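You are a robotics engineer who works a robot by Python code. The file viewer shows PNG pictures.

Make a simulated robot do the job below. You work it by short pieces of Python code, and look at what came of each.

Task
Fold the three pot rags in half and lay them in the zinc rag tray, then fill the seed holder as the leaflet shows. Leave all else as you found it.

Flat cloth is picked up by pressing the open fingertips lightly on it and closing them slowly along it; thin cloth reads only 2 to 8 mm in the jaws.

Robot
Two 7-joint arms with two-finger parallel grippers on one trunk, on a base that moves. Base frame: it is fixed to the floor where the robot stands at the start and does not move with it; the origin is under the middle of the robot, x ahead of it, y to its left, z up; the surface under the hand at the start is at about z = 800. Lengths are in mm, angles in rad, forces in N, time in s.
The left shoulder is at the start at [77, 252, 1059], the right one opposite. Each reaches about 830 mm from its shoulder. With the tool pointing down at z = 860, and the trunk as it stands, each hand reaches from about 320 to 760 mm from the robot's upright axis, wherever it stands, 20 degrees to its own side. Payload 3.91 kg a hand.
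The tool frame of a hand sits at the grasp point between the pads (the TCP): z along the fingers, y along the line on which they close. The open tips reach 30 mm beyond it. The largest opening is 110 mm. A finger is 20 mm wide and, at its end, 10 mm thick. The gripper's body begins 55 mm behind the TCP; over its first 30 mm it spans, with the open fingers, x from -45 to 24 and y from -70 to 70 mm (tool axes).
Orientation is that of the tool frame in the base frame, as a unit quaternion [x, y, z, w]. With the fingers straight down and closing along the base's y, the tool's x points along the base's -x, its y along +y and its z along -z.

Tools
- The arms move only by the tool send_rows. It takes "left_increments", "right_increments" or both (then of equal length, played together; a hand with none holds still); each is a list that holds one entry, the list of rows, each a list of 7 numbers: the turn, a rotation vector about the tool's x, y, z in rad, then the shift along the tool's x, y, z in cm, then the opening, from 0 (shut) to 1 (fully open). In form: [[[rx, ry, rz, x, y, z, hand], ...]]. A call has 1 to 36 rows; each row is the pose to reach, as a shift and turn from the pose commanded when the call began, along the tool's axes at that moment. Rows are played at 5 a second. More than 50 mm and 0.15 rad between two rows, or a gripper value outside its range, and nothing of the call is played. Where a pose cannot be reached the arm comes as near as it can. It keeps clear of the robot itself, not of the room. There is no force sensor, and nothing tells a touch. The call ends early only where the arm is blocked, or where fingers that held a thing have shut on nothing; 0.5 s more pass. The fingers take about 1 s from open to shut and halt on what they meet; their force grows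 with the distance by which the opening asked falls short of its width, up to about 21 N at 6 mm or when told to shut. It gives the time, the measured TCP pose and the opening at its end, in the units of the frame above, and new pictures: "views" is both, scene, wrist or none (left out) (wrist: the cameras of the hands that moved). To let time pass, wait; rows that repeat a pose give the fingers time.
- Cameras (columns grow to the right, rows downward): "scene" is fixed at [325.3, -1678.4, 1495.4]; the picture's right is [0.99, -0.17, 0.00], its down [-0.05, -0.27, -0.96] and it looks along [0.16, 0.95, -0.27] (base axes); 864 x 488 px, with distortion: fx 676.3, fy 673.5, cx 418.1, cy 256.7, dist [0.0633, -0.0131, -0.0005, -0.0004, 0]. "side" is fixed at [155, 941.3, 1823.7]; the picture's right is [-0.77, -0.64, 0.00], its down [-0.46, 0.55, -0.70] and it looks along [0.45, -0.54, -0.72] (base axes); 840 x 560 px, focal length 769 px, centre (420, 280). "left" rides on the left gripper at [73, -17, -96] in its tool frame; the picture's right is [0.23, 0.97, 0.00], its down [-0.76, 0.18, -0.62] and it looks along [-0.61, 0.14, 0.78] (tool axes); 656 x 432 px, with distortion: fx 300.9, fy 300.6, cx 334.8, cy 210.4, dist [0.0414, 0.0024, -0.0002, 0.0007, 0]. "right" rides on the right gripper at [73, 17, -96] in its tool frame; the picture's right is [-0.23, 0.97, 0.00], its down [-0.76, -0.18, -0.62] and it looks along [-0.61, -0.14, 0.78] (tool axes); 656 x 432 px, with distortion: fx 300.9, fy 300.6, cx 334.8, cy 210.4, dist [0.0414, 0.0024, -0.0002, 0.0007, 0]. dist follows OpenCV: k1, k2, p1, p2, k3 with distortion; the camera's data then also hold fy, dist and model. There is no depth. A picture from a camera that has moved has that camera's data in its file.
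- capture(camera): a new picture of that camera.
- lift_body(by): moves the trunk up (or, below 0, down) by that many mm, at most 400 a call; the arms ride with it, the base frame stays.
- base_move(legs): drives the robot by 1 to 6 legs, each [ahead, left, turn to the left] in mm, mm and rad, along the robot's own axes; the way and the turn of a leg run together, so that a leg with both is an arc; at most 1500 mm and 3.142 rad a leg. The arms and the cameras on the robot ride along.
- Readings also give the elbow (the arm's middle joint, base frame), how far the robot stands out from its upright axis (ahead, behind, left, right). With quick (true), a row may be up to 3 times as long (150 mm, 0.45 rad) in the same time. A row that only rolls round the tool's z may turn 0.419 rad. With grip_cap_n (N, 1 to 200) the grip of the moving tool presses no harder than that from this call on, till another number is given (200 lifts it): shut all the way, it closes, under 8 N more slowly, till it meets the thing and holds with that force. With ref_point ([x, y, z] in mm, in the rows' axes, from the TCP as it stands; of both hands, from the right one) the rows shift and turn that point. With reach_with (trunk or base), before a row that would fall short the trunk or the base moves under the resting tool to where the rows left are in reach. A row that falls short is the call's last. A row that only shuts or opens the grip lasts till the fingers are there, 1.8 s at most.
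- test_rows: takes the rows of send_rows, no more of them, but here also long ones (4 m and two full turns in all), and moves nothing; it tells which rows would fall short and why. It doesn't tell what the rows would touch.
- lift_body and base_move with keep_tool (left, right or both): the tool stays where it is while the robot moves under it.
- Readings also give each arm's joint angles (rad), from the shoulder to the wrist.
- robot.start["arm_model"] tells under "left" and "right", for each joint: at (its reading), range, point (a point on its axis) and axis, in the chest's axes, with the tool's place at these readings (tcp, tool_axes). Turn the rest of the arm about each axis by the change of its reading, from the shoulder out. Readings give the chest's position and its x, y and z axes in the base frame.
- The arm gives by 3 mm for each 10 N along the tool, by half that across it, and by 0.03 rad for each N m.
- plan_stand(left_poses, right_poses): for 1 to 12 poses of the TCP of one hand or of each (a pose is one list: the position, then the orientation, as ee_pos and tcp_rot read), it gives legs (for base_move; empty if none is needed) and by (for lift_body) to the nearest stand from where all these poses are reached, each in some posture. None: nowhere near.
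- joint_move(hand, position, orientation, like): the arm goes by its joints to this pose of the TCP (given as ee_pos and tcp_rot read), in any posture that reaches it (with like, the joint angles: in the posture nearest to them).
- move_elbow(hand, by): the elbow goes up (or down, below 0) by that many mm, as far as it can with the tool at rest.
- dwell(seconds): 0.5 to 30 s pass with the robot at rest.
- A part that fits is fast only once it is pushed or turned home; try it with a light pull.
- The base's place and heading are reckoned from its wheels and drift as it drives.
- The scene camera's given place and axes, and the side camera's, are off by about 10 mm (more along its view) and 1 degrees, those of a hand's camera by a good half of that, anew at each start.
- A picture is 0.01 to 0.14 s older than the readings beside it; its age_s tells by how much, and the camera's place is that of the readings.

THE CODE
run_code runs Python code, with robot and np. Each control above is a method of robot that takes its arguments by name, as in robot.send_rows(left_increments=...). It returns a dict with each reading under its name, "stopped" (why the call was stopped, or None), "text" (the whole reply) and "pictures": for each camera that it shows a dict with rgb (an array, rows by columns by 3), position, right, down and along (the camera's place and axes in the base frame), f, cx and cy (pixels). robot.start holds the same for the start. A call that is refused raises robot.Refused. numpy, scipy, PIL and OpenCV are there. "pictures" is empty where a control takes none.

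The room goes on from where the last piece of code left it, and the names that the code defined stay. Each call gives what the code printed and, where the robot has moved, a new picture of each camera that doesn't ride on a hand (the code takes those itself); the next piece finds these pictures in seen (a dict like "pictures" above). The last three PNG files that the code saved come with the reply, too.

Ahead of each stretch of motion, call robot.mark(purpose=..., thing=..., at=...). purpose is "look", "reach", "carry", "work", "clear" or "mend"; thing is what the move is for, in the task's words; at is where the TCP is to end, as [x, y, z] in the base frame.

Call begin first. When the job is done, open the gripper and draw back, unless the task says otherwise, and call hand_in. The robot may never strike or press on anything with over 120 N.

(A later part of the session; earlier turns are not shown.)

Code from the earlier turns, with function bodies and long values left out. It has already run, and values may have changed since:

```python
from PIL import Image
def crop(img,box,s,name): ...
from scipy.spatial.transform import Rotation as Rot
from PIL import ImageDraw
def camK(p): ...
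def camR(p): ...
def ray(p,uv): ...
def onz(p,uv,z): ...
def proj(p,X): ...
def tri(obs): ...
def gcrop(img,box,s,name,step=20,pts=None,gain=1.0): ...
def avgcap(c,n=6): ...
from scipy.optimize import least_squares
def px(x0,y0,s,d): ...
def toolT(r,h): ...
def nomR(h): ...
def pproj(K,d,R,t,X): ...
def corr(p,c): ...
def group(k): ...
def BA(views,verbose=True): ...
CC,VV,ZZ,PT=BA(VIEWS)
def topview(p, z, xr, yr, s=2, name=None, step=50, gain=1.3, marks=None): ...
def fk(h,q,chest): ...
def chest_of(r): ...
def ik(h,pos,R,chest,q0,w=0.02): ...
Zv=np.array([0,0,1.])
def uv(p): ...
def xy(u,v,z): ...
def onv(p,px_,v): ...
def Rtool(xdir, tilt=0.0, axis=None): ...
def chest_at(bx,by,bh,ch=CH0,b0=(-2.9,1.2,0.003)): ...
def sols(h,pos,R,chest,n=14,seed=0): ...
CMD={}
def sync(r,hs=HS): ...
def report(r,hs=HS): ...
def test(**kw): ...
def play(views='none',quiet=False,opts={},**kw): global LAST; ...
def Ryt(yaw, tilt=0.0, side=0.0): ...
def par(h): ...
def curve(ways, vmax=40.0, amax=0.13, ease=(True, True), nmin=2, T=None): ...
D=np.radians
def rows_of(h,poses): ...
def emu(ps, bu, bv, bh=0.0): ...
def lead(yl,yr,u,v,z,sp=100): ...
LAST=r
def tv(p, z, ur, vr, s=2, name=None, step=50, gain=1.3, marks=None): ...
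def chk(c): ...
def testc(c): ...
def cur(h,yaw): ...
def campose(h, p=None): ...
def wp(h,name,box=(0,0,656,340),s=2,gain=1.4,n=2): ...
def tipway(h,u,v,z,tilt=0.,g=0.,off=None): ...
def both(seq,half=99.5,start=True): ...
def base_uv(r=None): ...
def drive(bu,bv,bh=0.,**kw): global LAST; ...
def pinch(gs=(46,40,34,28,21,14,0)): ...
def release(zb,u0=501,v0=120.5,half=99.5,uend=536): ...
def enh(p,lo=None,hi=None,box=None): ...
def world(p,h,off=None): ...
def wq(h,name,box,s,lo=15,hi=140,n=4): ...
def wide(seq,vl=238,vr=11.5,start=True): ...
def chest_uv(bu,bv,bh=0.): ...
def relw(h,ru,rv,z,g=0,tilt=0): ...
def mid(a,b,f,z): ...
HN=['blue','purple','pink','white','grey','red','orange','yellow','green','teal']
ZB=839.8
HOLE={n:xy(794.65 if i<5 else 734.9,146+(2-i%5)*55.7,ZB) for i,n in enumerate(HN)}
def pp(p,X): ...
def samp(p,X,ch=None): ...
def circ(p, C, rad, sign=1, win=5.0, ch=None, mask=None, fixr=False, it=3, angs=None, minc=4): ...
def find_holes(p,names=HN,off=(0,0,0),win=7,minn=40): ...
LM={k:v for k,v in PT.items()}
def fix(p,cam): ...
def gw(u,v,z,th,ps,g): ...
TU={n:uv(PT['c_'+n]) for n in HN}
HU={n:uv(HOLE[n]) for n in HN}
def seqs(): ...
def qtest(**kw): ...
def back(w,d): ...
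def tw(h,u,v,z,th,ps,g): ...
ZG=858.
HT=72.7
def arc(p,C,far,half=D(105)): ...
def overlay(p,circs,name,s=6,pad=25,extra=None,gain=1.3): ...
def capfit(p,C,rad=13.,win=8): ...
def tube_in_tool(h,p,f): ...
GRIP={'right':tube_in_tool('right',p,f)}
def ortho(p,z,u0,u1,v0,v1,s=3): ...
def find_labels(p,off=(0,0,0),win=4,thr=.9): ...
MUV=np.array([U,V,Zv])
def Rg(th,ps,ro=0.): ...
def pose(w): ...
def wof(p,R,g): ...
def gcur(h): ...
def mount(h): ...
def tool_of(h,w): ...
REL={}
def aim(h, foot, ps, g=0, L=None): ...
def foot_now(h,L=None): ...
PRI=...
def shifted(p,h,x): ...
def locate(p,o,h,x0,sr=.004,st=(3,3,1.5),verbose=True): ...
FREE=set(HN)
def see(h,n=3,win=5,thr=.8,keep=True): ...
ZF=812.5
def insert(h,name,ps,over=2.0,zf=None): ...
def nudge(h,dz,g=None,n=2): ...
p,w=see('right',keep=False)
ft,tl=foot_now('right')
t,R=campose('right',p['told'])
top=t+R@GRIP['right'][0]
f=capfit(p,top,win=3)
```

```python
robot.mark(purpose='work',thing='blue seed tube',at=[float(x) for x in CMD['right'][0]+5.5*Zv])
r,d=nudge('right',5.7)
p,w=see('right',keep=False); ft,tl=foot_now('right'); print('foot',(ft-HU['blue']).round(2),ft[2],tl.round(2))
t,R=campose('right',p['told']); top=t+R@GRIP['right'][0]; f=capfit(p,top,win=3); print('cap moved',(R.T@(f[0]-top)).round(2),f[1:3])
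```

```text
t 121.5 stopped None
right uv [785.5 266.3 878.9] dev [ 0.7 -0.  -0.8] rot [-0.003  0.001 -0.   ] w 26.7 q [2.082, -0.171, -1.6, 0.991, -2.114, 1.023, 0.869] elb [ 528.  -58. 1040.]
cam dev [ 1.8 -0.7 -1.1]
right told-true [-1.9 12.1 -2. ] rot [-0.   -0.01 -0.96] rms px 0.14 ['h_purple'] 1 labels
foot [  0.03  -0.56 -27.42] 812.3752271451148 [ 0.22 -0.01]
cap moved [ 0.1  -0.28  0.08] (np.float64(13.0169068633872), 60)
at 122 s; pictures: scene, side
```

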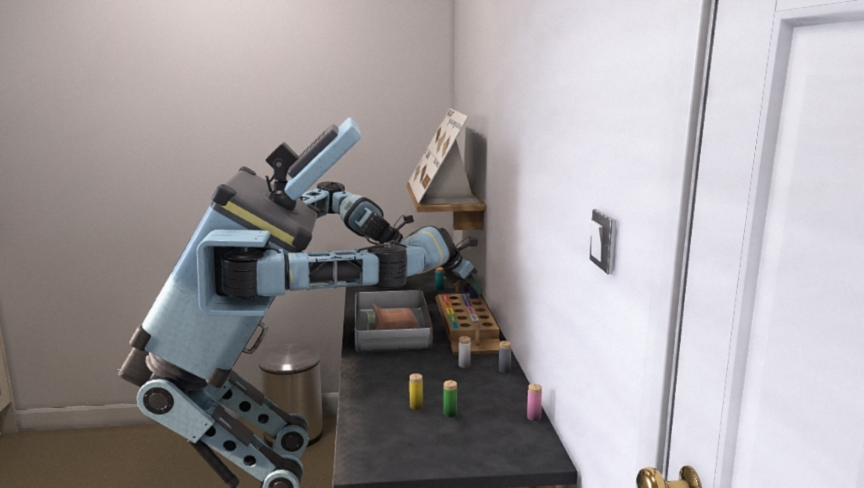

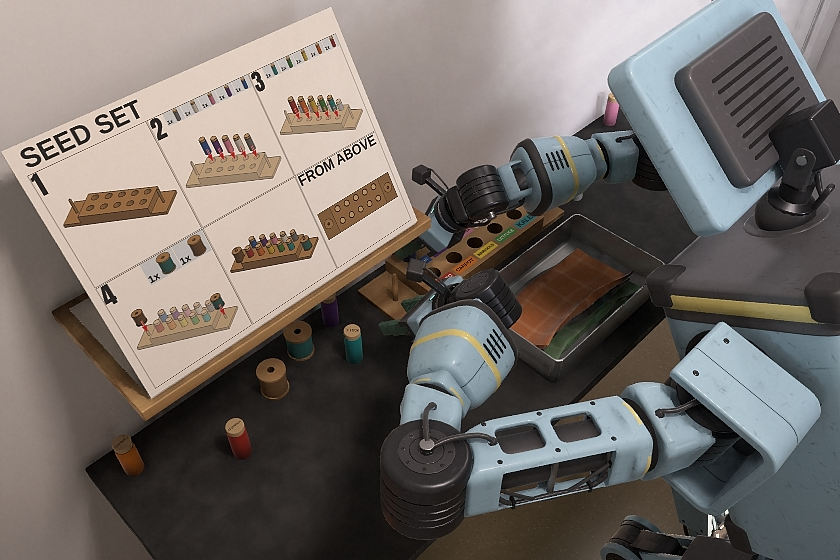

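```python
robot.mark(purpose='carry',thing='blue seed tube',at=[float(x) for x in CMD['right'][0]-3.5*Zv])
p0,R0,_=CMD['right']
r=play(right=[(p0-Zv*2.5,R0,0),(p0-Zv*3.8,R0,0),(p0-Zv*3.0,R0,38),(p0-Zv*2.6,R0,40)])
FREE.discard('blue')
def offat(h,u,v):
    # told minus true near this table place: last fix, plus the heading error on the way there
    pc,Rc,t,R=REL[h]; x=PRI[h]; d=xy(u,v,0)-t*[1,1,0]; return uv(-x[:3]-np.cross([0,0,x[5]],d))
def tw(h,u,v,z,th,ps,g): return np.array(gw(*(np.array([u,v,z])+offat(h,u,v)),th,ps,g))
pl,wl_=see('left')
print(offat('right',*TU['white'][:2]),offat('left',*TU['purple'][:2]))
gW=tw('right',*TU['white'][:2],ZG,40,0,46); gP=tw('left',*TU['purple'][:2],ZG+1,50,14,46)
g0=gcur('right')
ways={'right':[g0,back(g0,30)+[0,0,14,0,0,0,0],tw('right',715,150,945,40,18,44),tw('right',670,-70,935,40,4,46),back(gW,62)+[0,0,0,0,0,0,0],back(gW,40)]}
l0=gcur('left')
ways['left']=[l0,l0,l0+[15,0,0,0,0,0,0],tw('left',720,412,897,50,14,46),back(gP,52)+[0,0,-2,0,0,0,0],back(gP,40)]
c=curve(ways); chk(c); rr=testc(c)
for (a,_,_),(b,_,_) in list(zip(c['right'],c['left'])): print(uv(a).round(0),uv(b).round(0))
def joints_at(h,ps,q0=None):
    q=np.array(LAST[h+'_joint angles']) if q0 is None else q0; ch=chest_of(LAST)
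    for P_,R_,_ in ps: q,e,a=ik(h,P_,R_,ch,q)
    pts=fk(h,q,ch)[2]; return q.round(2),uv(pts[3]).round(0),uv(pts[5]).round(0)
print(joints_at('left',c['left'][::3]+[pose(gP)]))
```

```text
t 122.6 stopped None
right uv [785.2 266.5 876.2] dev [ 0.3  0.2 -0.9] rot [-0.003  0.001 -0.   ] w 37.8 q [2.079, -0.171, -1.602, 0.991, -2.119, 1.019, 0.871] elb [ 528.  -58. 1039.]
left told-true [1.3 8.2 3.8] rot [ 0.43  0.07 -0.6 ] rms px 0.18 ['h_orange', 'h_red'] 10 labels
[ 4.04899292 10.53958652 -2.16130189] [0.97262298 9.77823783 3.7534836 ]
right 15 max step 37.5 0.051
left 15 max step 23.1 0.018
every row is in reach
[779. 265. 893.] [649. 413. 918.]
[764. 255. 917.] [649. 413. 918.]
[743. 230. 935.] [652. 413. 918.]
[725. 199. 946.] [657. 413. 918.]
[710. 165. 952.] [663. 413. 918.]
[698. 130. 952.] [669. 413. 918.]
[688.  94. 951.] [675. 413. 917.]
[680.  57. 950.] [681. 414. 916.]
[673.  20. 948.] [689. 415. 914.]
[668. -17. 946.] [698. 416. 911.]
[665. -54. 943.] [710. 418. 909.]
[665. -91. 935.] [728. 423. 907.]
[ 666. -118.  919.] [749. 431. 904.]
[ 673. -122.  902.] [762. 435. 899.]
[ 680. -122.  896.] [765. 436. 896.]
(array([ 2.22,  0.91, -1.88,  1.75, -2.47,  1.03,  1.44]), array([ 429.,  606., 1068.]), array([654., 408., 993.]))
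at 123 s; pictures: scene, side
```

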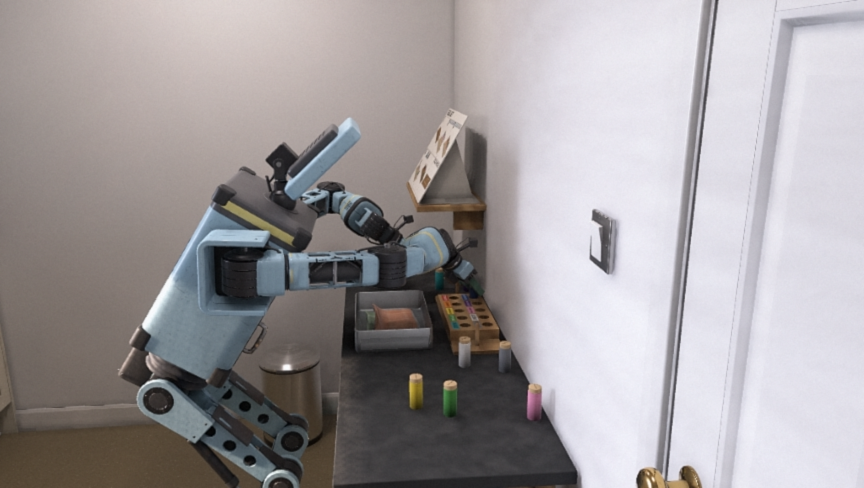

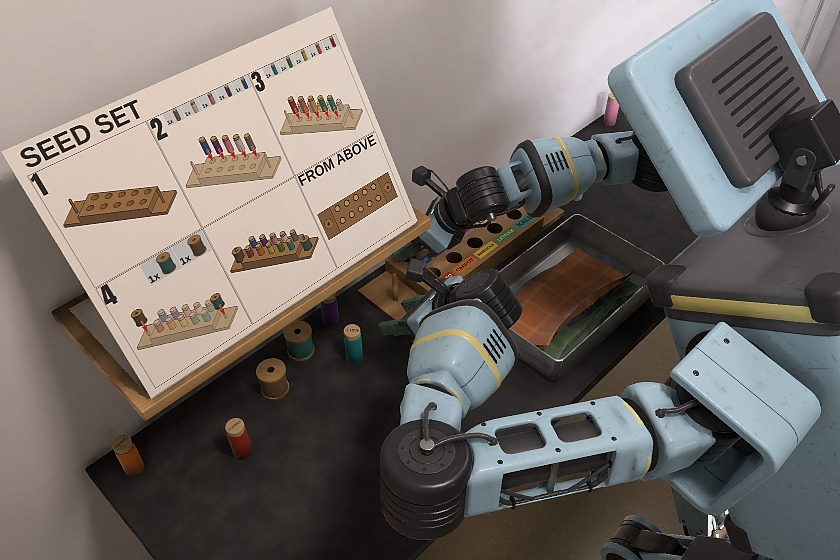

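```python
c=curve({'right':ways['right']}); chk(c)
robot.mark(purpose='reach',thing='white seed tube',at=[float(x) for x in c['right'][-1][0]])
r=play(**c)
def boxpts(x,y,z,step=8):
    ax=[np.linspace(a,b,max(2,int(np.ceil((b-a)/step))+1)) for a,b in(x,y,z)]; G=np.stack(np.meshgrid(*ax,indexing='ij'),-1)
    m=np.zeros(G.shape[:3],bool); m[[0,-1]]=True; m[:,[0,-1]]=True; m[:,:,[0,-1]]=True; return G[m]
def handpts(h,g):
    s=-1 if h=='left' else 1; parts={}
    parts['finger']=np.vstack([boxpts((-10,10),sorted((k*g/2,k*(g/2+t))),z,5) for k in(1,-1) for t,z in((10,(8,30)),(17,(-46,8)))])
    parts['body']=np.vstack([boxpts((-24,24),(-62,62),(-106,-55)),boxpts((-12,12),(-g/2-18,g/2+18),(-55,-46))])
    parts['block']=boxpts((-45,-24),(-18,18),(-105,-55))
    parts['camera']=np.vstack([boxpts((62,98),(s*17-18,s*17+18),(-120,-88)),boxpts((24,80),(-12,12),(-135,-112))])
    a=np.linspace(0,2*np.pi,16,endpoint=False)
    parts['wrist']=np.array([[38*np.cos(t),38*np.sin(t),z] for t in a for z in(-110,-130,-150)])
    return parts
def armpts(h,q,ch):
    t,R,pts,axs=fk(h,q,ch); a=np.linspace(0,2*np.pi,20,endpoint=False); out=[]
    def cyl(c,d,rad,ss):
        d=d/np.linalg.norm(d); e=np.cross(d,Zv+.01); e/=np.linalg.norm(e); f=np.cross(d,e)
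        return [c+s*d+rad*(np.cos(t)*e+np.sin(t)*f) for s in ss for t in a]
    out+=cyl(pts[5],axs[5],37,(-45,0,45)); d=pts[3]-pts[5]
    out+=cyl(pts[5],d,58,(55,80,110,140))+cyl(pts[5],d,48,(170,200,240))+cyl(pts[3],axs[3],52,(-50,0,50))
    return np.array(out)
SC=fix(avgcap('scene',4),'scene')
t,R=toolT(r,'right'); o=xy(*offat('right',*uv(t)[:2]))
HP=np.vstack([t+P_@R.T for P_ in handpts('right',46).values()])-o; AP=armpts('right',np.array(r['right_joint angles']),chest_of(r))-o
im=Image.fromarray(SC['rgb']).crop((300,230,490,380)).resize((190*6,150*6),Image.BICUBIC); im2=im.copy(); d=ImageDraw.Draw(im2)
for P_,col in((HP,(255,0,0)),(AP,(255,255,0))):
    for u_,v_ in pp(SC,P_): X,Y=(u_+.5-300)*6,(v_+.5-230)*6; d.ellipse([X-1,Y-1,X+1,Y+1],fill=col)
im.save('a.png'); im2.save('b.png')
```

```text
right 15 max step 37.5 0.051
t 126.0 stopped None
right uv [ 680.2 -122.   896.2] dev [ 0.4 -0.1  0.5] rot [0.001 0.006 0.001] w 46.8 q [2.14, 0.956, -1.625, 2.168, -2.267, 1.309, 1.318] elb [ 424. -400. 1057.]
at 126 s; pictures: scene, side, a.png, b.png
```

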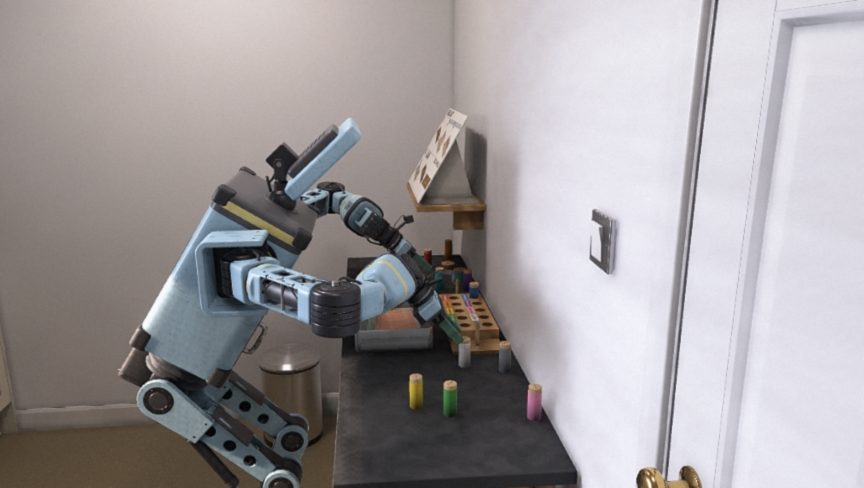

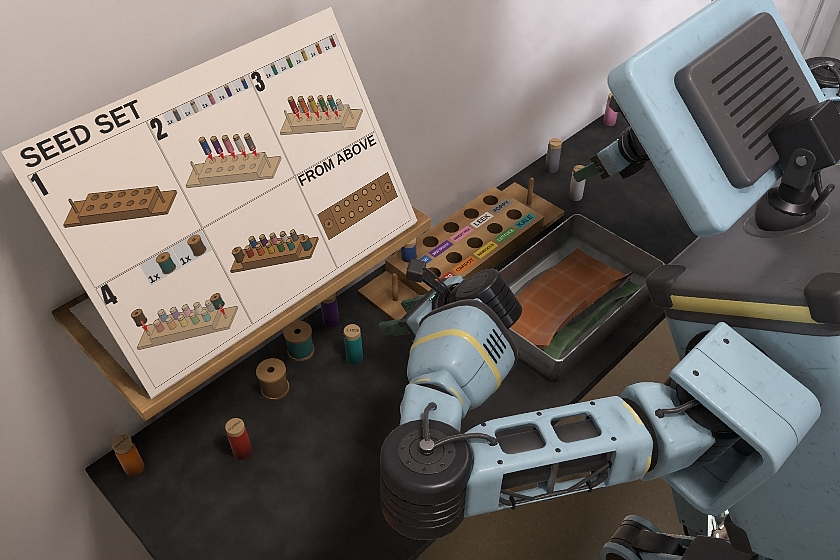

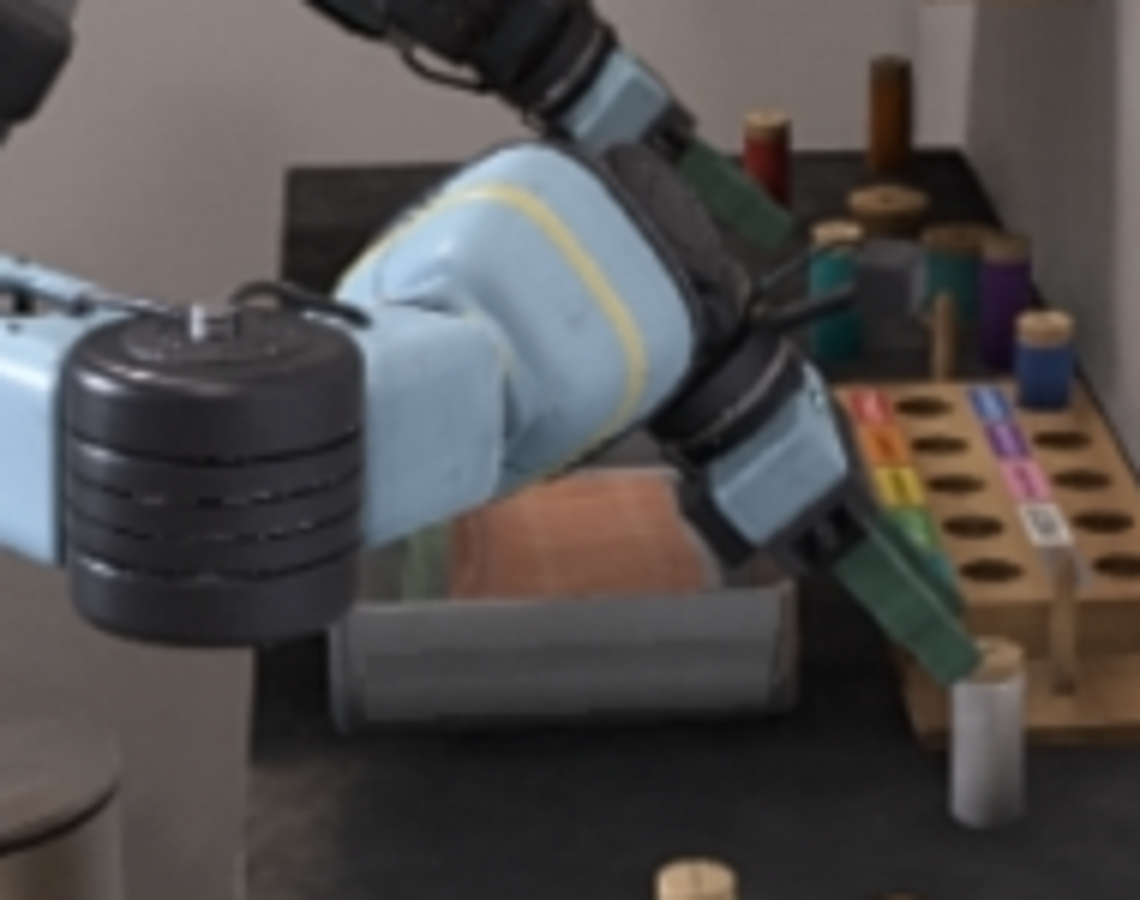

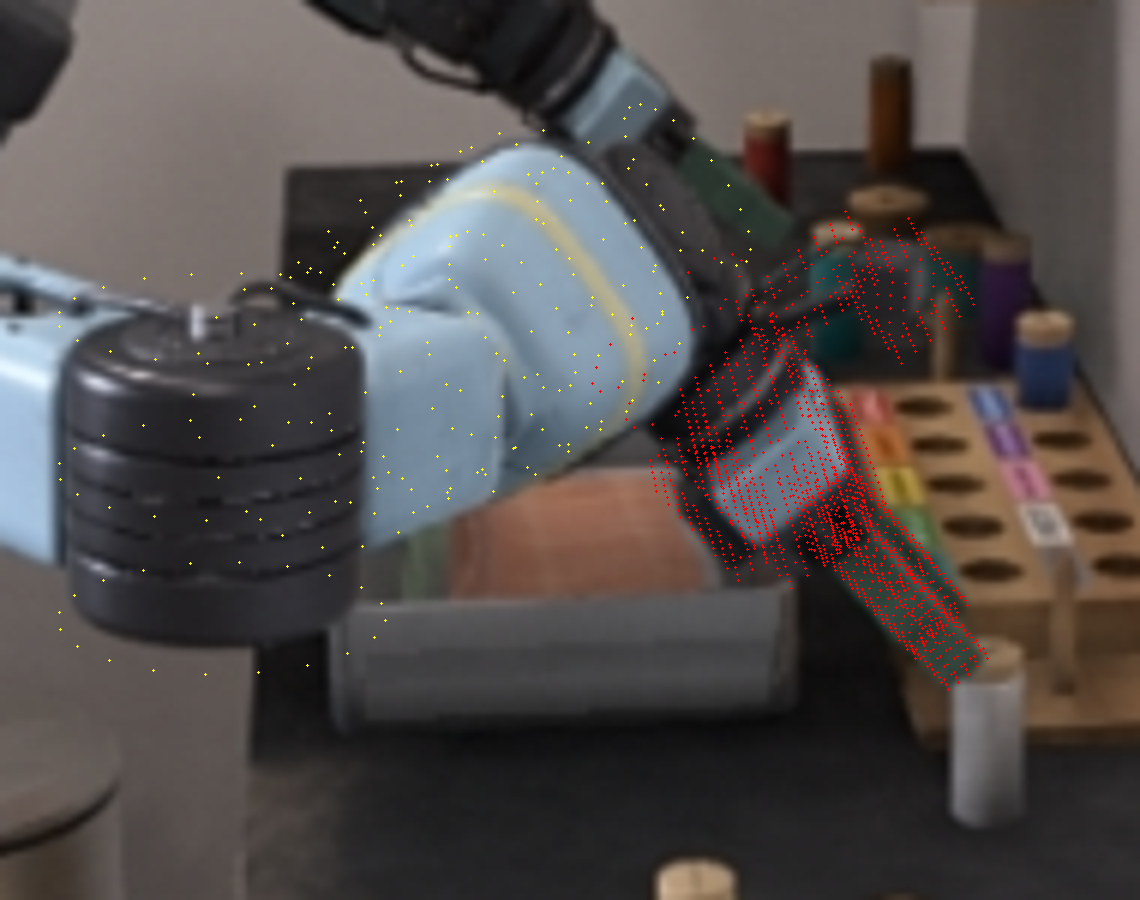

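```python
SC=fix(avgcap('scene',10),'scene')
t,R=toolT(LAST,'left'); t=t-xy(*offat('left',650,413))
box=(370,195,430,275); s=14
im=Image.fromarray(enh(SC,10,170)['rgb']).crop(box).resize(((box[2]-box[0])*s,(box[3]-box[1])*s),Image.BICUBIC); d=ImageDraw.Draw(im)
for x in range(20,111,10):
    for z in range(-140,-69,10):
        u_,v_=pp(SC,t+R@np.array([x,-17,z]))[0]; X,Y=(u_+.5-box[0])*s,(v_+.5-box[1])*s; d.ellipse([X-2,Y-2,X+2,Y+2],fill=(255,0,0) if (x,z)!=(70,-100) else (0,255,0))
        if x==110: d.text((X+4,Y-12),str(z),fill=(255,255,0))
        if z==-140: d.text((X-22,Y-12),str(x),fill=(255,255,0))
im.save('a.png')
gcrop(SC,(405,190,495,240),14,'b.png',step=5,gain=1.3)
def look_tube(h,name,n=3,show='c.png'):
    p=fix(avgcap(h,n),h); o=offat(h,*TU[name][:2]); C=xy(*(TU[name]+o))
    f=capfit(p,C,13.2,win=6); print(name,'cap told',uv(f[0]).round(1),'vs map',(uv(f[0])-uv(C)).round(1),'r',f[1].round(2),'n',f[2])
    if show: overlay(p,[f[:2],(f[0]-HT*Zv,13.6)],show,s=5,pad=50,gain=1.5)
    return p,f
p,fW=look_tube('right','white')
```

```text
white cap told [ 713.5 -123.4  869.1] vs map [ 0.3 -1.6  0. ] r 13.36 n 60
at 126 s; pictures: a.png, b.png, c.png
```

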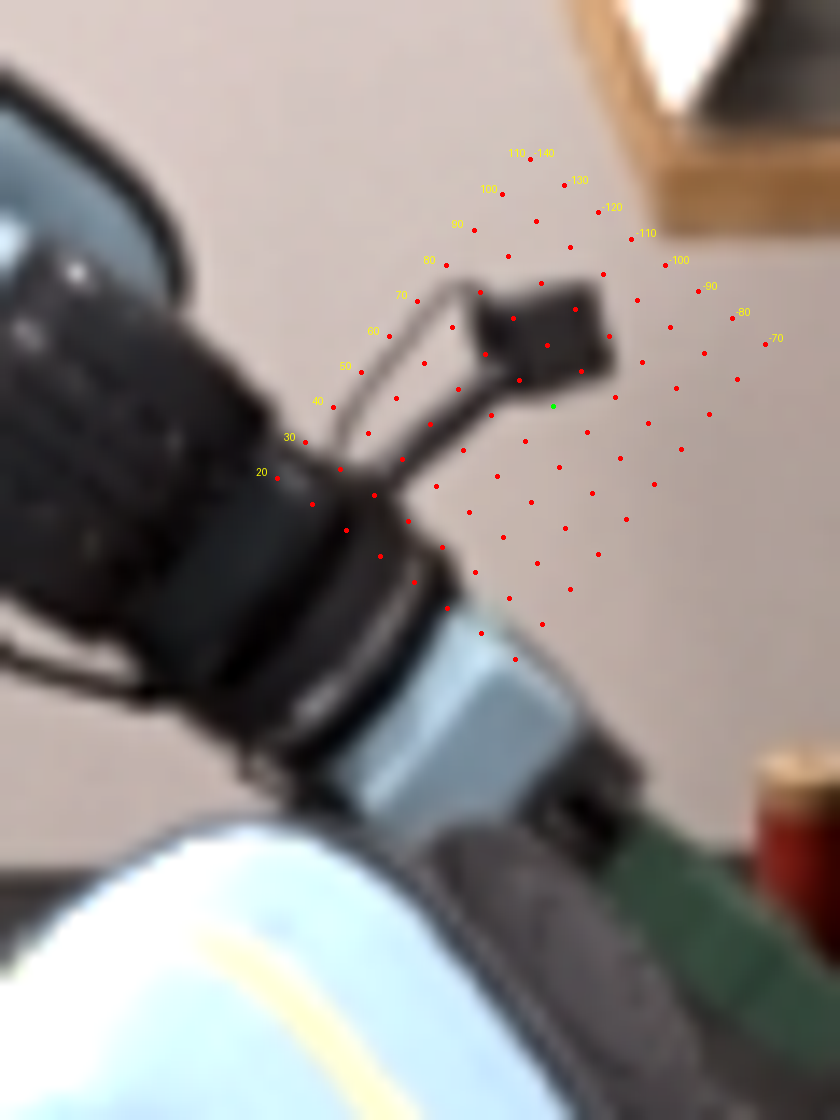

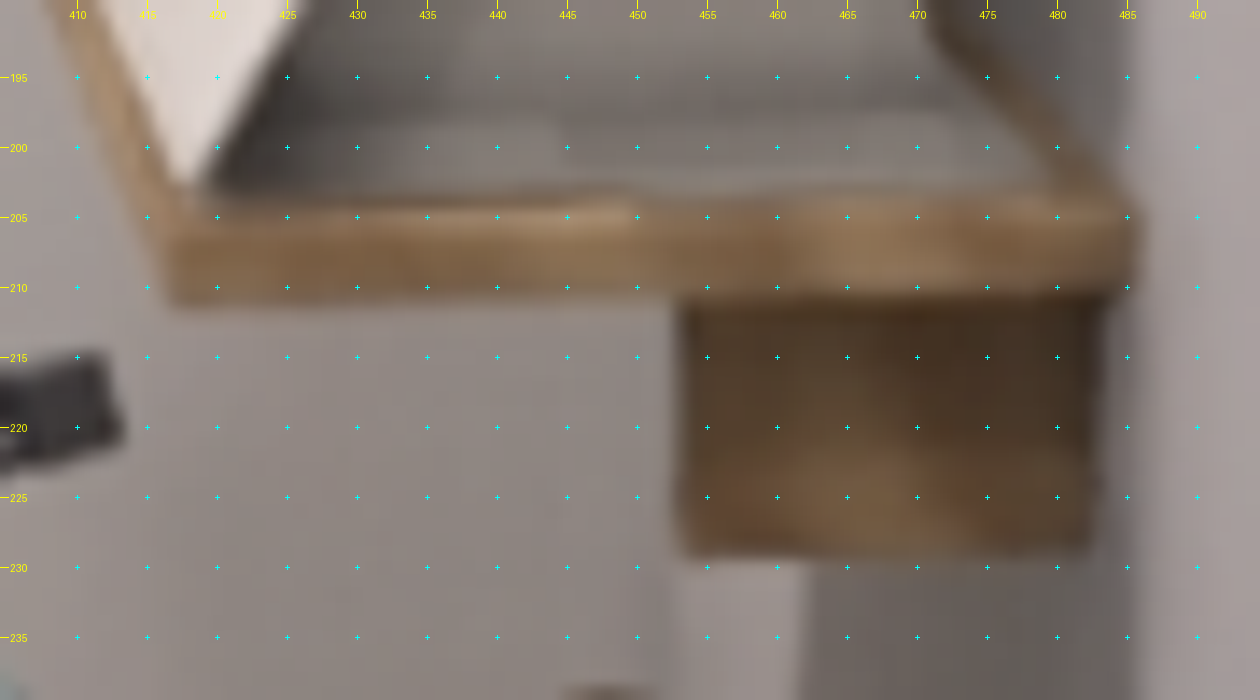

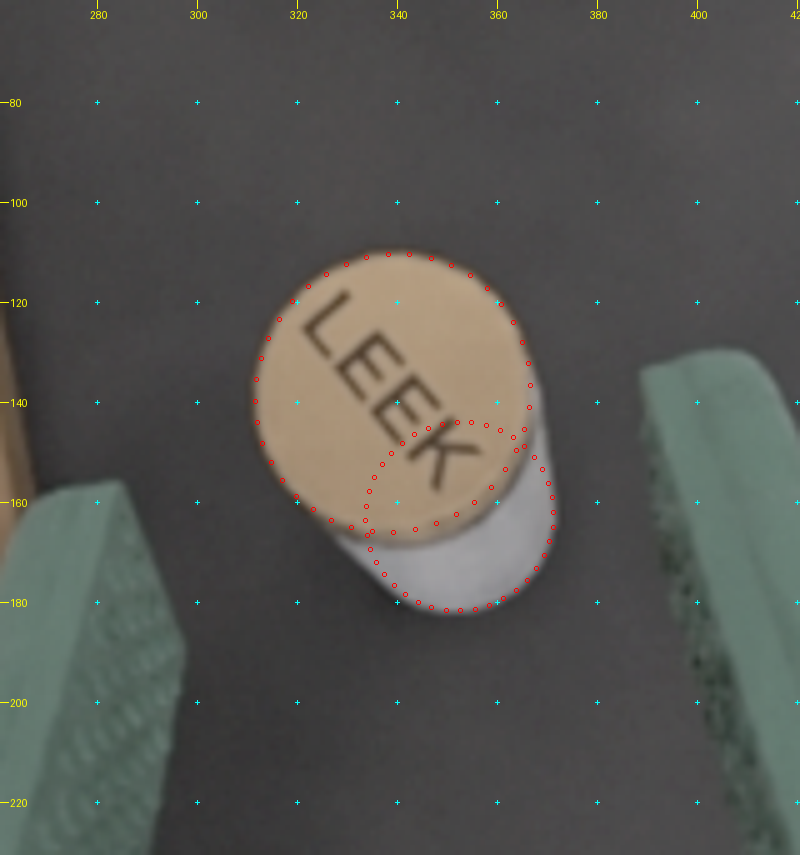

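```python
_hp0=handpts
def handpts(h,g):
    P_=_hp0(h,g); s=-1 if h=='left' else 1
    quad=np.array([(98,-120),(86,-95),(65,-110),(78,-132)],float); E=np.vstack([np.linspace(quad[i],quad[(i+1)%4],5) for i in range(4)])
    P_['camera']=np.vstack([[[x,s*17+y,z] for x,z in E for y in(-17,0,17)],boxpts((24,70),(-12,12),(-133,-108))]); return P_
def sd_box(P_,lo,hi):
    c=(np.array(lo)+hi)/2; e=(np.array(hi)-lo)/2; q=np.abs(P_-c)-e
    return np.linalg.norm(np.maximum(q,0),axis=1)+np.minimum(q.max(1),0)
def sd_cyl(P_,c,r,z0,z1):
    q=np.c_[np.linalg.norm(P_[:,:2]-c[:2],axis=1)-r,np.abs(P_[:,2]-(z0+z1)/2)-(z1-z0)/2]
    return np.linalg.norm(np.maximum(q,0),axis=1)+np.minimum(q.max(1),0)
BOXES=dict(wall=((845,-900,0),(900,1200,2500)),table=((410,-590,760),(845,880,798.5)),shelf=((632,367,1078),(847,821,1102)),leaflet=((700,385,1100),(847,806,1365)),
  bracket=((751,398,1008),(847,440,1080)),bracket2=((751,750,1008),(847,792,1080)),tray=((444,-33,798),(642,274,861.5)),base=((690,-72,798),(818,362,811)),block=((691,-1,798),(818,293,839.8)))
CYL={'t_'+n:(TU[n],13.7,798.5,871.2) for n in HN}
CYL.update(pegL=(uv(PT['pLt']),4.5,811,876.2),pegR=(uv(PT['pRt']),4.5,811,876.2),s_brown=(uv(PT['s_brown']),23,798.5,850.5),s_teal=(uv(PT['s_teal']),23,798.5,850.5))
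def placed(n): FREE.discard(n); CYL['t_'+n]=(HU[n],13.7,811,883.5)
placed('blue')
def clear(h,ps,skip=(),held=None,arm=True,top=5,q0=None,ret=False):
    res={}; q=np.array(LAST[h+'_joint angles']) if q0 is None else q0; ch=chest_of(LAST)
    for i,(p_,R_,g) in enumerate(ps):
        o=offat(h,*uv(p_)[:2]); parts={k:(p_+v@R_.T)@MUV.T-o for k,v in handpts(h,g if held is None else 2*held[0]).items()}
        if held is not None:
            top_=uv(p_+R_@GRIP[h][0])-o; a=np.linspace(0,2*np.pi,16,endpoint=False)
            parts['held']=np.array([top_+[held[0]*np.cos(t),held[0]*np.sin(t),-z] for t in a for z in np.linspace(0,held[1],6)])
        if arm: q,_,_=ik(h,p_,R_,ch,q); parts['arm']=armpts(h,q,ch)@MUV.T-o
        for k,P_ in parts.items():
            for n,b in list(BOXES.items())+list(CYL.items()):
                if n in skip or (k,n) in skip: continue
                d=(sd_box(P_,*b) if n in BOXES else sd_cyl(P_,*b)).min()
                if d<res.get((k,n),(1e9,))[0]: res[(k,n)]=(d,i)
    out=sorted(res.items(),key=lambda a:a[1][0])[:top]
    if ret: return out
    print(h,'clearances:',[f'{k}/{n} {d:.0f} @{i}' for (k,n),(d,i) in out])
def grab(h,name,f,th,ps,zg=ZG,g=46,thing=None):
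    w=np.array(gw(*uv(f[0])[:2],uv(f[0])[2]-(871.2-zg),th,ps,g))
    c=curve({h:[gcur(h),w]},vmax=16); c[h]+=[pose(np.r_[w[:6],0])]
    clear(h,c[h][-3:-1],skip=[('finger','t_'+name)],top=3)
    robot.mark(purpose='reach',thing=thing or name+' seed tube',at=[float(a) for a in c[h][-1][0]])
    r=play(**c); p=fix(avgcap(h,3),h); f2=capfit(p,f[0],13.1,win=3)
    GRIP[h]=tube_in_tool(h,p,f2); print('grip',GRIP[h][0].round(2),GRIP[h][1].round(3),'r',f2[1].round(2),f2[2],'moved',uv(f2[0]-f[0]).round(1))
    del CYL['t_'+name]; return p,f2
p,f2=grab('right','white',fW,40,0)
g0=gcur('right'); a=aim('right',HOLE['white']+7*Zv,10)
c=curve({'right':[g0,g0+[1,2,35,0,0,0,0],tw('right',714,-45,926,40,4,0),tw('right',755,50,925,40,8,0),a+[-4,-4,9,0,0,0,0],a]},vmax=35); chk(c); rr=testc(c)
clear('right',c['right'][1:],held=(13.7,HT),skip=[('held','table')])
```

```text
right clearances: ['body/t_white 39 @1', 'finger/table 39 @1', 'finger/base 39 @1']
t 128.0 stopped None
right uv [ 705.5 -123.8  865.2] dev [-0.2 -0.4  0.1] rot [ 0.001 -0.     0.001] w 26.7 q [2.082, 0.92, -1.663, 2.061, -2.337, 1.223, 1.307] elb [ 432. -391. 1045.]
grip [ 8.17 -0.48  1.06] [ 0.643 -0.    -0.766] r 13.26 60 moved [ 0.3 -0.7  0. ]
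right 12 max step 30.1 0.03
every row is in reach
right clearances: ['held/block 8 @10', 'held/pegR 22 @4', 'finger/wall 27 @10', 'held/base 37 @10', 'held/wall 38 @10']
at 128 s; pictures: scene, side
```

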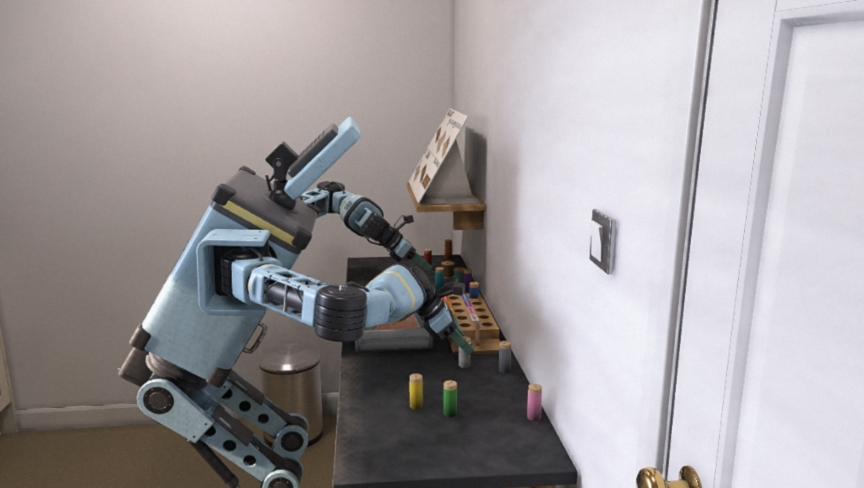

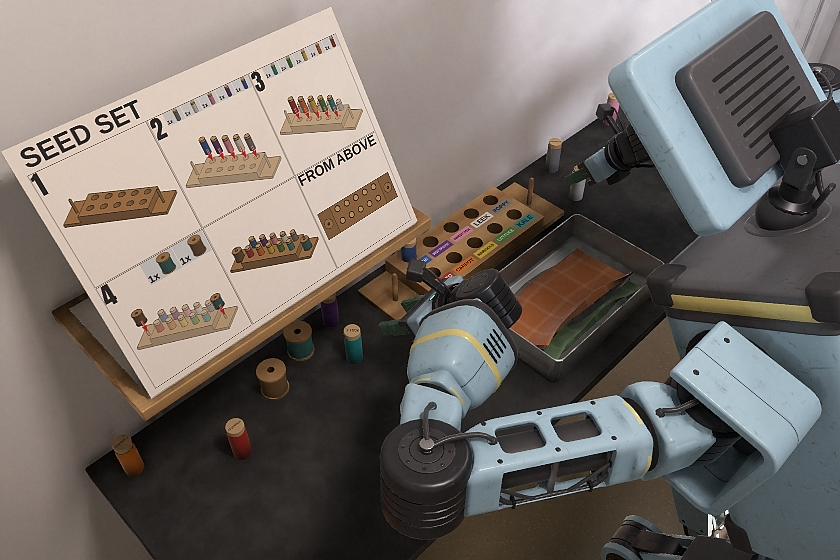

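```python
def refine(h,p,f2,rcal=13.15):
    c0=np.array(p['position']); C=c0+(f2[0]-c0)*rcal/f2[1]; GRIP[h]=tube_in_tool(h,p,(C,)); print('refined grip',GRIP[h][0].round(2))
refine('right',p,f2)
def hover(h,name,c,show=True):
    robot.mark(purpose='carry',thing=name+' seed tube',at=[float(x) for x in c[h][-1][0]])
    r=play(**c); p,w=see(h); ft,tl=foot_now(h); print('foot-hole',(ft-HU[name]).round(2),'tilt',tl.round(2))
    t,R=campose(h,p['told']); top=t+R@GRIP[h][0]; f=capfit(p,top,13.1,win=3); print('cap moved',(R.T@(f[0]-top)).round(2),round(f[1],2),f[2])
    if show: overlay(w,[(HOLE[name],14.65),(xy(*ft),13.6)],'a.png',pad=110,gain=1.6,s=5)
    return p,w
p,w=hover('right','white',c)
```

```text
refined grip [ 8.7  -0.36  0.24]
t 130.8 stopped None
right uv [788.5 101.9 913.3] dev [ 1.3  0.5 -0.5] rot [-0.006 -0.001  0.001] w 26.7 q [2.161, 0.258, -1.606, 1.482, -2.178, 1.215, 1.159] elb [ 536. -200. 1066.]
right told-true [ 1.  11.1 -1.9] rot [-0.03  0.05 -0.93] rms px 0.3 ['h_grey', 'h_orange', 'h_purple', 'h_red'] 11 labels
foot-hole [0.4  1.03 7.75] tilt [-0.05  0.15]
cap moved [ 0.34 -0.25  0.29] 12.79 55
at 131 s; pictures: scene, side, a.png
```

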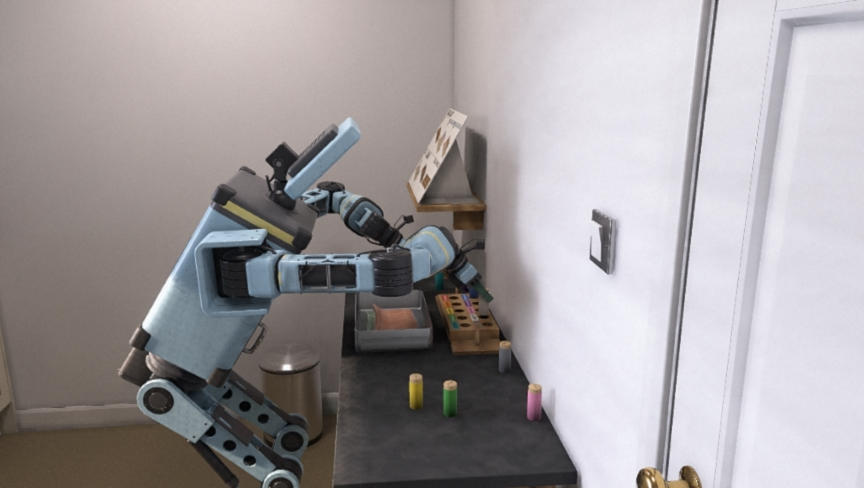

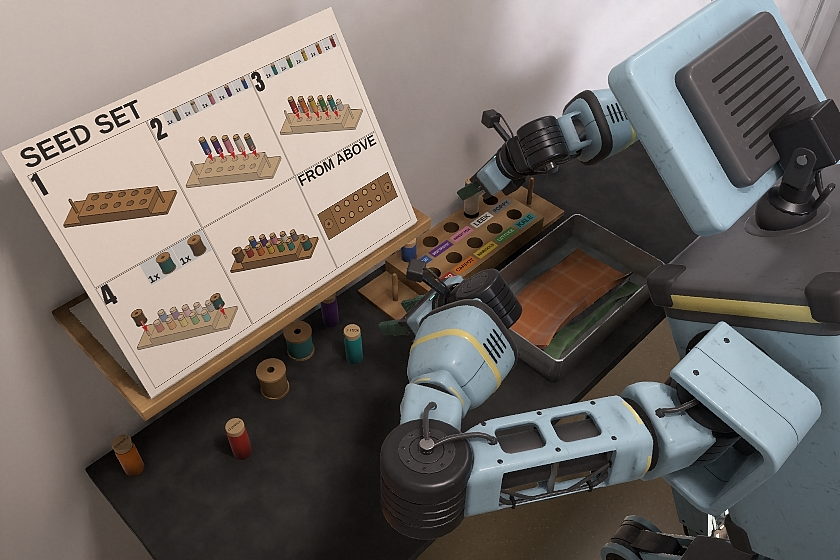

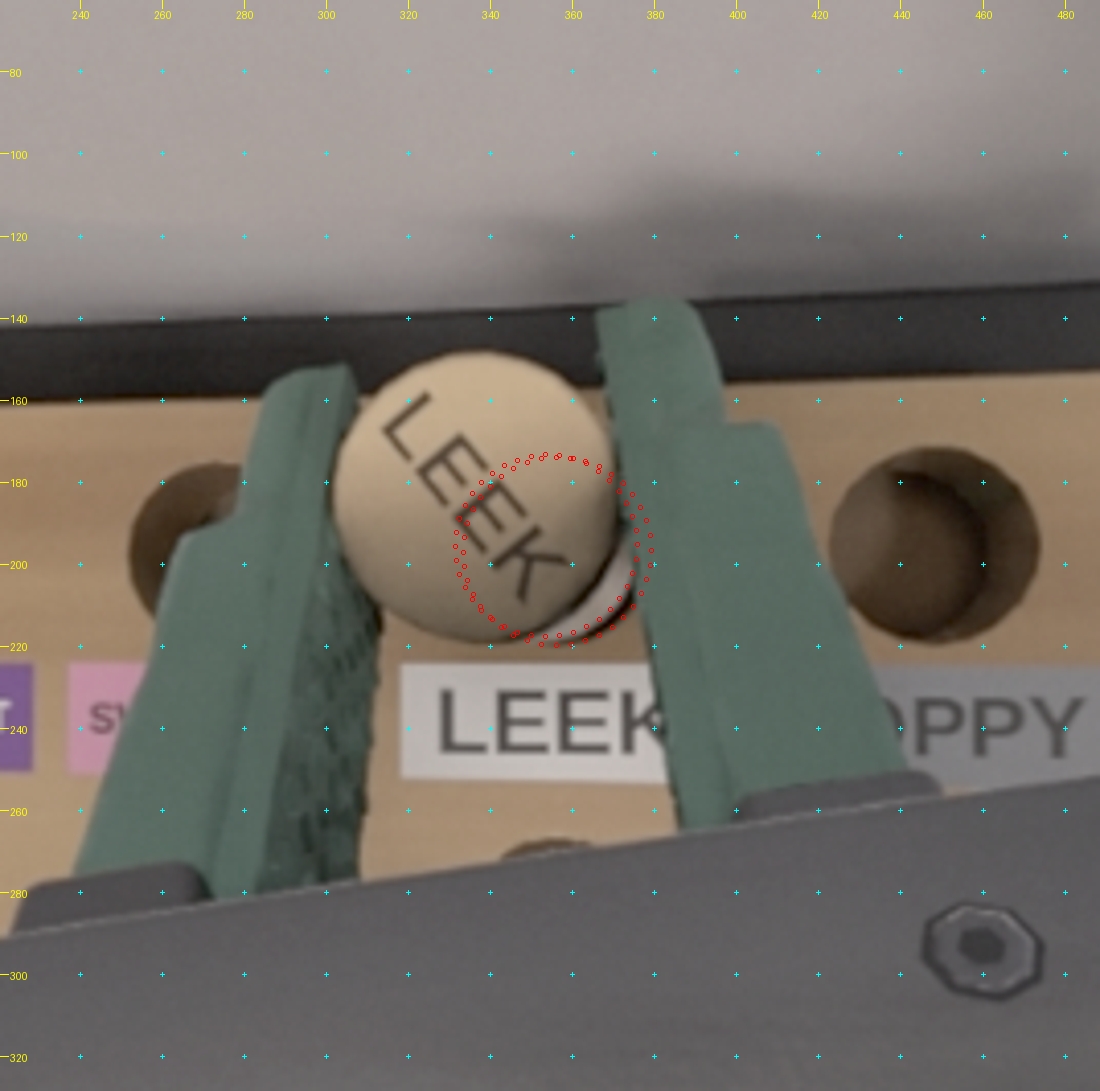

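```python
ZF=810.5
r=insert('right','white',10,over=4.5)
def state(h,name):
    p,w=see(h,keep=False); ft,tl=foot_now(h); print('foot',(ft-HU[name]).round(2),ft[2].round(2),tl.round(2))
    t,R=campose(h,p['told']); top=t+R@GRIP[h][0]; f=capfit(p,top,13.1,win=3); print('cap moved',(R.T@(f[0]-top)).round(2),round(f[1],2),f[2]); return p,w
p,w=state('right','white'); zpress=r['right_ee_pos'][2]; dpress=zpress-CMD['right'][0][2]
```

```text
right 8 max step 7.0 0.003
t 132.8 stopped None
right uv [787.8 100.  876.6] dev [ 0.9 -0.2  4.4] rot [-0.004 -0.003 -0.   ] w 26.7 q [2.098, 0.262, -1.63, 1.478, -2.244, 1.173, 1.19] elb [ 535. -202. 1045.]
cam dev [ 2.  -1.1  4. ]
right told-true [ 1.3 10.8 -2.1] rot [-0.16 -0.23 -0.9 ] rms px 0.4 ['h_grey', 'h_pink', 'h_purple', 'h_red'] 13 labels
foot [ -0.01  -0.53 -28.73] 811.07 [-0.4   0.09]
cap moved [ 0.04 -0.12  0.03] 13.02 60
at 133 s; pictures: scene, side
```

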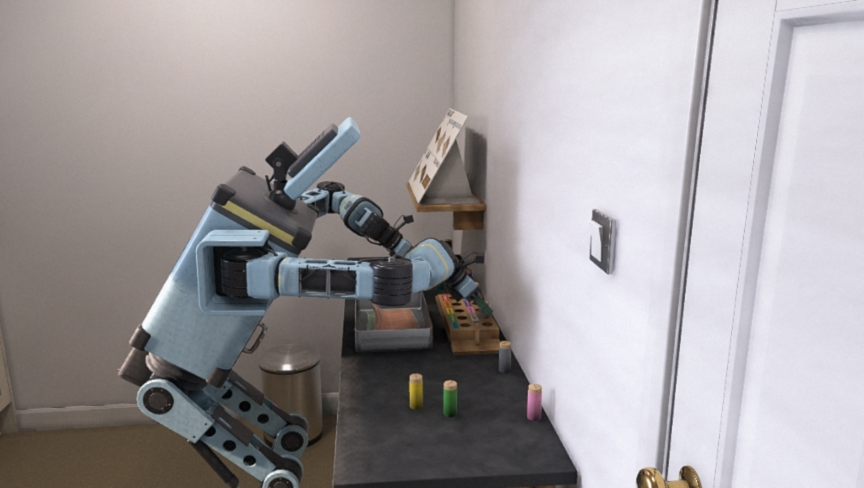

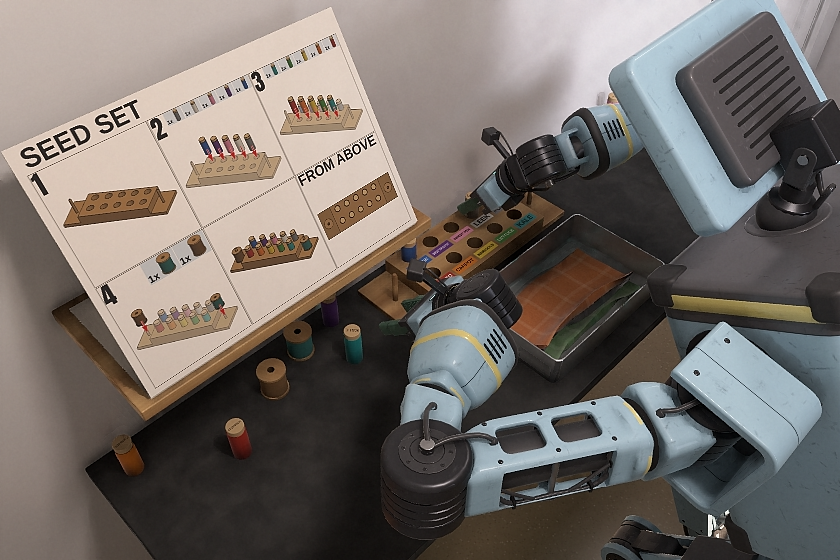

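```python
import inspect
print({h:(np.round(CMD[h][0],1),CMD[h][2]) for h in CMD})
print(gcur('right'),gcur('left'))
print(BOXES); print(CYL)
```

```text
{'left': (array([683.9, 352.8, 918.4]), np.float64(46.0)), 'right': (array([792.7,  28.9, 872.2]), np.float64(0.0))}
[794.44388272 101.71904602 863.00593737   0.69840042   0.19134262   0.00547985   0.        ] [658.35718775 414.57647003 910.66285164   0.87008173   0.17074627   0.0023047   46.        ]
{'wall': ((845, -900, 0), (900, 1200, 2500)), 'table': ((410, -590, 760), (845, 880, 798.5)), 'shelf': ((632, 367, 1078), (847, 821, 1102)), 'leaflet': ((700, 385, 1100), (847, 806, 1365)), 'bracket': ((751, 398, 1008), (847, 440, 1080)), 'bracket2': ((751, 750, 1008), (847, 792, 1080)), 'tray': ((444, -33, 798), (642, 274, 861.5)), 'base': ((690, -72, 798), (818, 362, 811)), 'block': ((691, -1, 798), (818, 293, 839.8))}
{'t_blue': (array([794.65, 257.4 , 839.8 ]), 13.7, 811, 883.5), 't_purple': (array([802.75368136, 435.42196292, 871.15218778]), 13.7, 798.5, 871.2), 't_pink': (array([ 813.31486183, -396.55162246,  871.0800056 ]), 13.7, 798.5, 871.2), 't_grey': (array([ 799.32676258, -168.57258991,  871.09846609]), 13.7, 798.5, 871.2), 't_red': (array([699.96748998, 699.300634  , 871.17527305]), 13.7, 798.5, 871.2), 't_orange': (array([789.2741284 , 828.17856096, 871.17303917]), 13.7, 798.5, 871.2), 't_yellow': (array([ 576.06944442, -327.92236859,  871.09733646]), 13.7, 798.5, 871.2), 't_green': (array([ 643.67185959, -366.8418199 ,  871.21793692]), 13.7, 798.5, 871.2), 't_teal': (array([715.25825431, 461.67695111, 871.20416082]), 13.7, 798.5, 871.2), 'pegL': (array([755.17774089, 328.98146236, 876.00771477]), 4.5, 811, 876.2), 'pegR': (array([754.50916797, -36.75665198, 876.48834704]), 4.5, 811, 876.2), 's_brown': (array([759.1611678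 , 593.27961368, 850.5383571 ]), 23, 798.5, 850.5), 's_teal': (array([790.43000342, 515.49939725, 850.52924009]), 23, 798.5, 850.5)}
at 133 s; pictures: none, as the robot has not moved
```

```python
robot.mark(purpose='work',thing='white seed tube',at=[float(x) for x in CMD['right'][0]+Zv*5.7])
r,d=nudge('right',5.7); print(d); p,w=state('right','white')
```

```text
t 133.4 stopped None
right uv [787.7 100.1 877.2] dev [ 0.8 -0.1 -0.7] rot [-0.005  0.003  0.001] w 26.7 q [2.1, 0.262, -1.628, 1.478, -2.238, 1.178, 1.185] elb [ 535. -201. 1045.]
cam dev [ 2.  -0.9 -1.2]
-0.931791508225615
right told-true [ 1.3 10.8 -2.2] rot [-0.15 -0.11 -0.9 ] rms px 0.39 ['h_grey', 'h_pink', 'h_purple', 'h_red'] 12 labels
foot [ -0.52  -0.48 -28.18] 811.62 [0.07 0.16]
cap moved [ 0.06 -0.15  0.05] 13.0 60
at 133 s; pictures: scene, side
```

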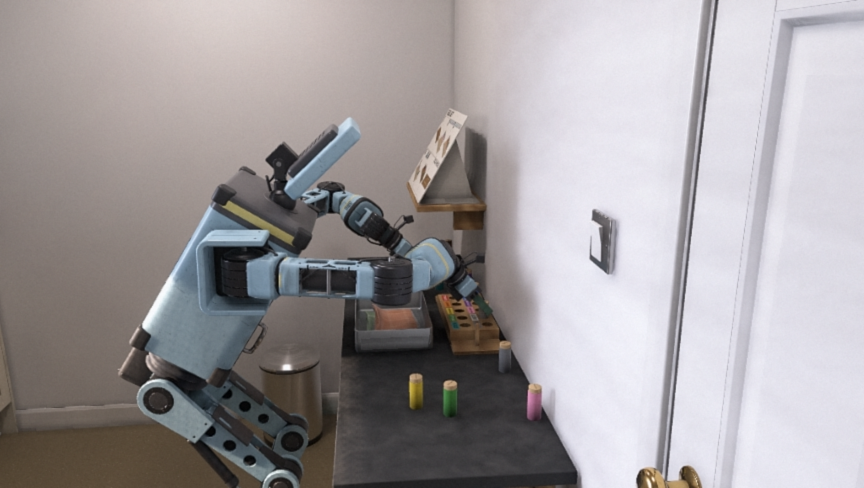

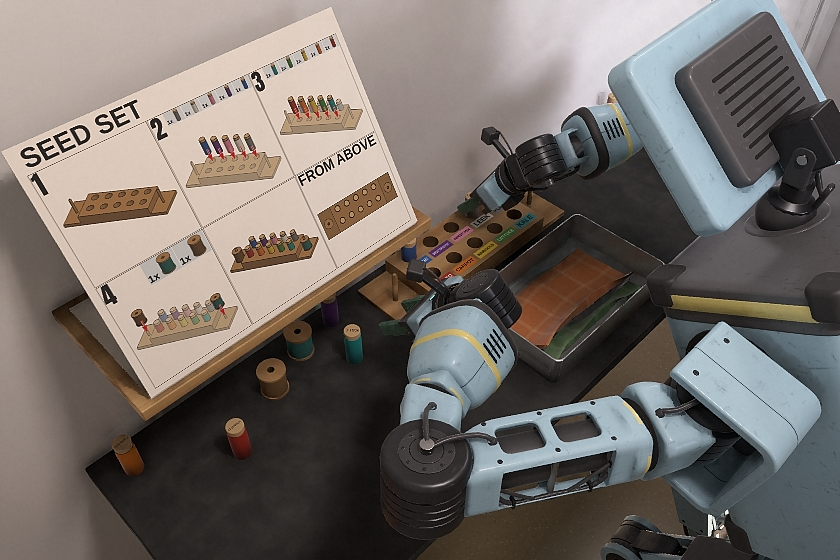

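```python
r,d=nudge('right',1.5,n=1); print(d); p,w=state('right','white')
```

```text
t 133.9 stopped None
right uv [787.8 100.3 879.6] dev [0.9 0.1 0.2] rot [-0.005  0.003  0.001] w 26.7 q [2.103, 0.262, -1.625, 1.478, -2.234, 1.182, 1.182] elb [ 535. -201. 1047.]
cam dev [ 2.  -0.9 -0.3]
-0.03213606586189144
right told-true [ 1.3 10.8 -2.2] rot [-0.15 -0.1  -0.91] rms px 0.38 ['h_grey', 'h_pink', 'h_purple', 'h_red'] 12 labels
foot [ -0.5   -0.4  -25.79] 814.01 [0.08 0.16]
cap moved [ 0.05 -0.14  0.04] 13.0 60
at 134 s; pictures: scene, side
```

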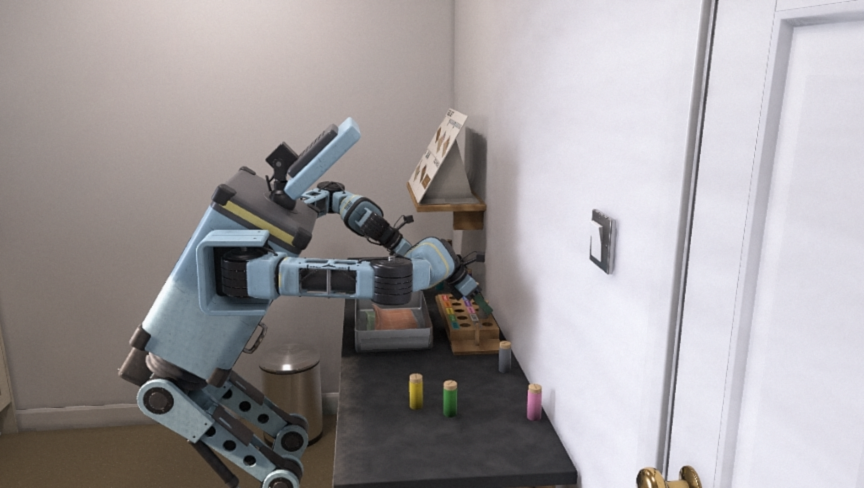

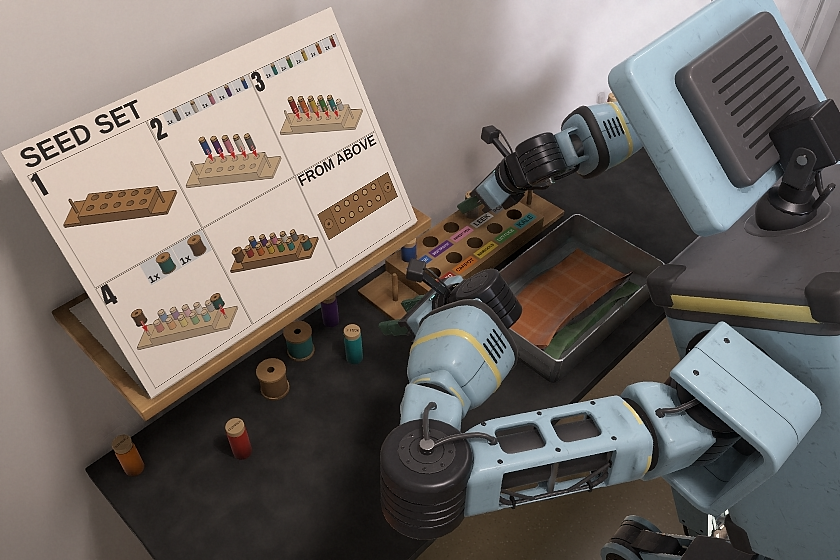

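```python
import cv2
from PIL import Image
acc=np.mean([robot.capture(camera='side')['pictures']['side']['rgb'].astype(float) for i in range(8)],0)
src=np.float32([[0,150],[332,8],[416,221],[152,398]]); W,H=1500,1100
M=cv2.getPerspectiveTransform(src,np.float32([[0,0],[W,0],[W,H],[0,H]]))
im=cv2.warpPerspective(acc.astype(np.float32),M,(W,H),flags=cv2.INTER_LANCZOS4)
Image.fromarray(np.clip(im*1.15,0,255).astype(np.uint8)).save('a.png')
```

```text
at 134 s; pictures: a.png
```

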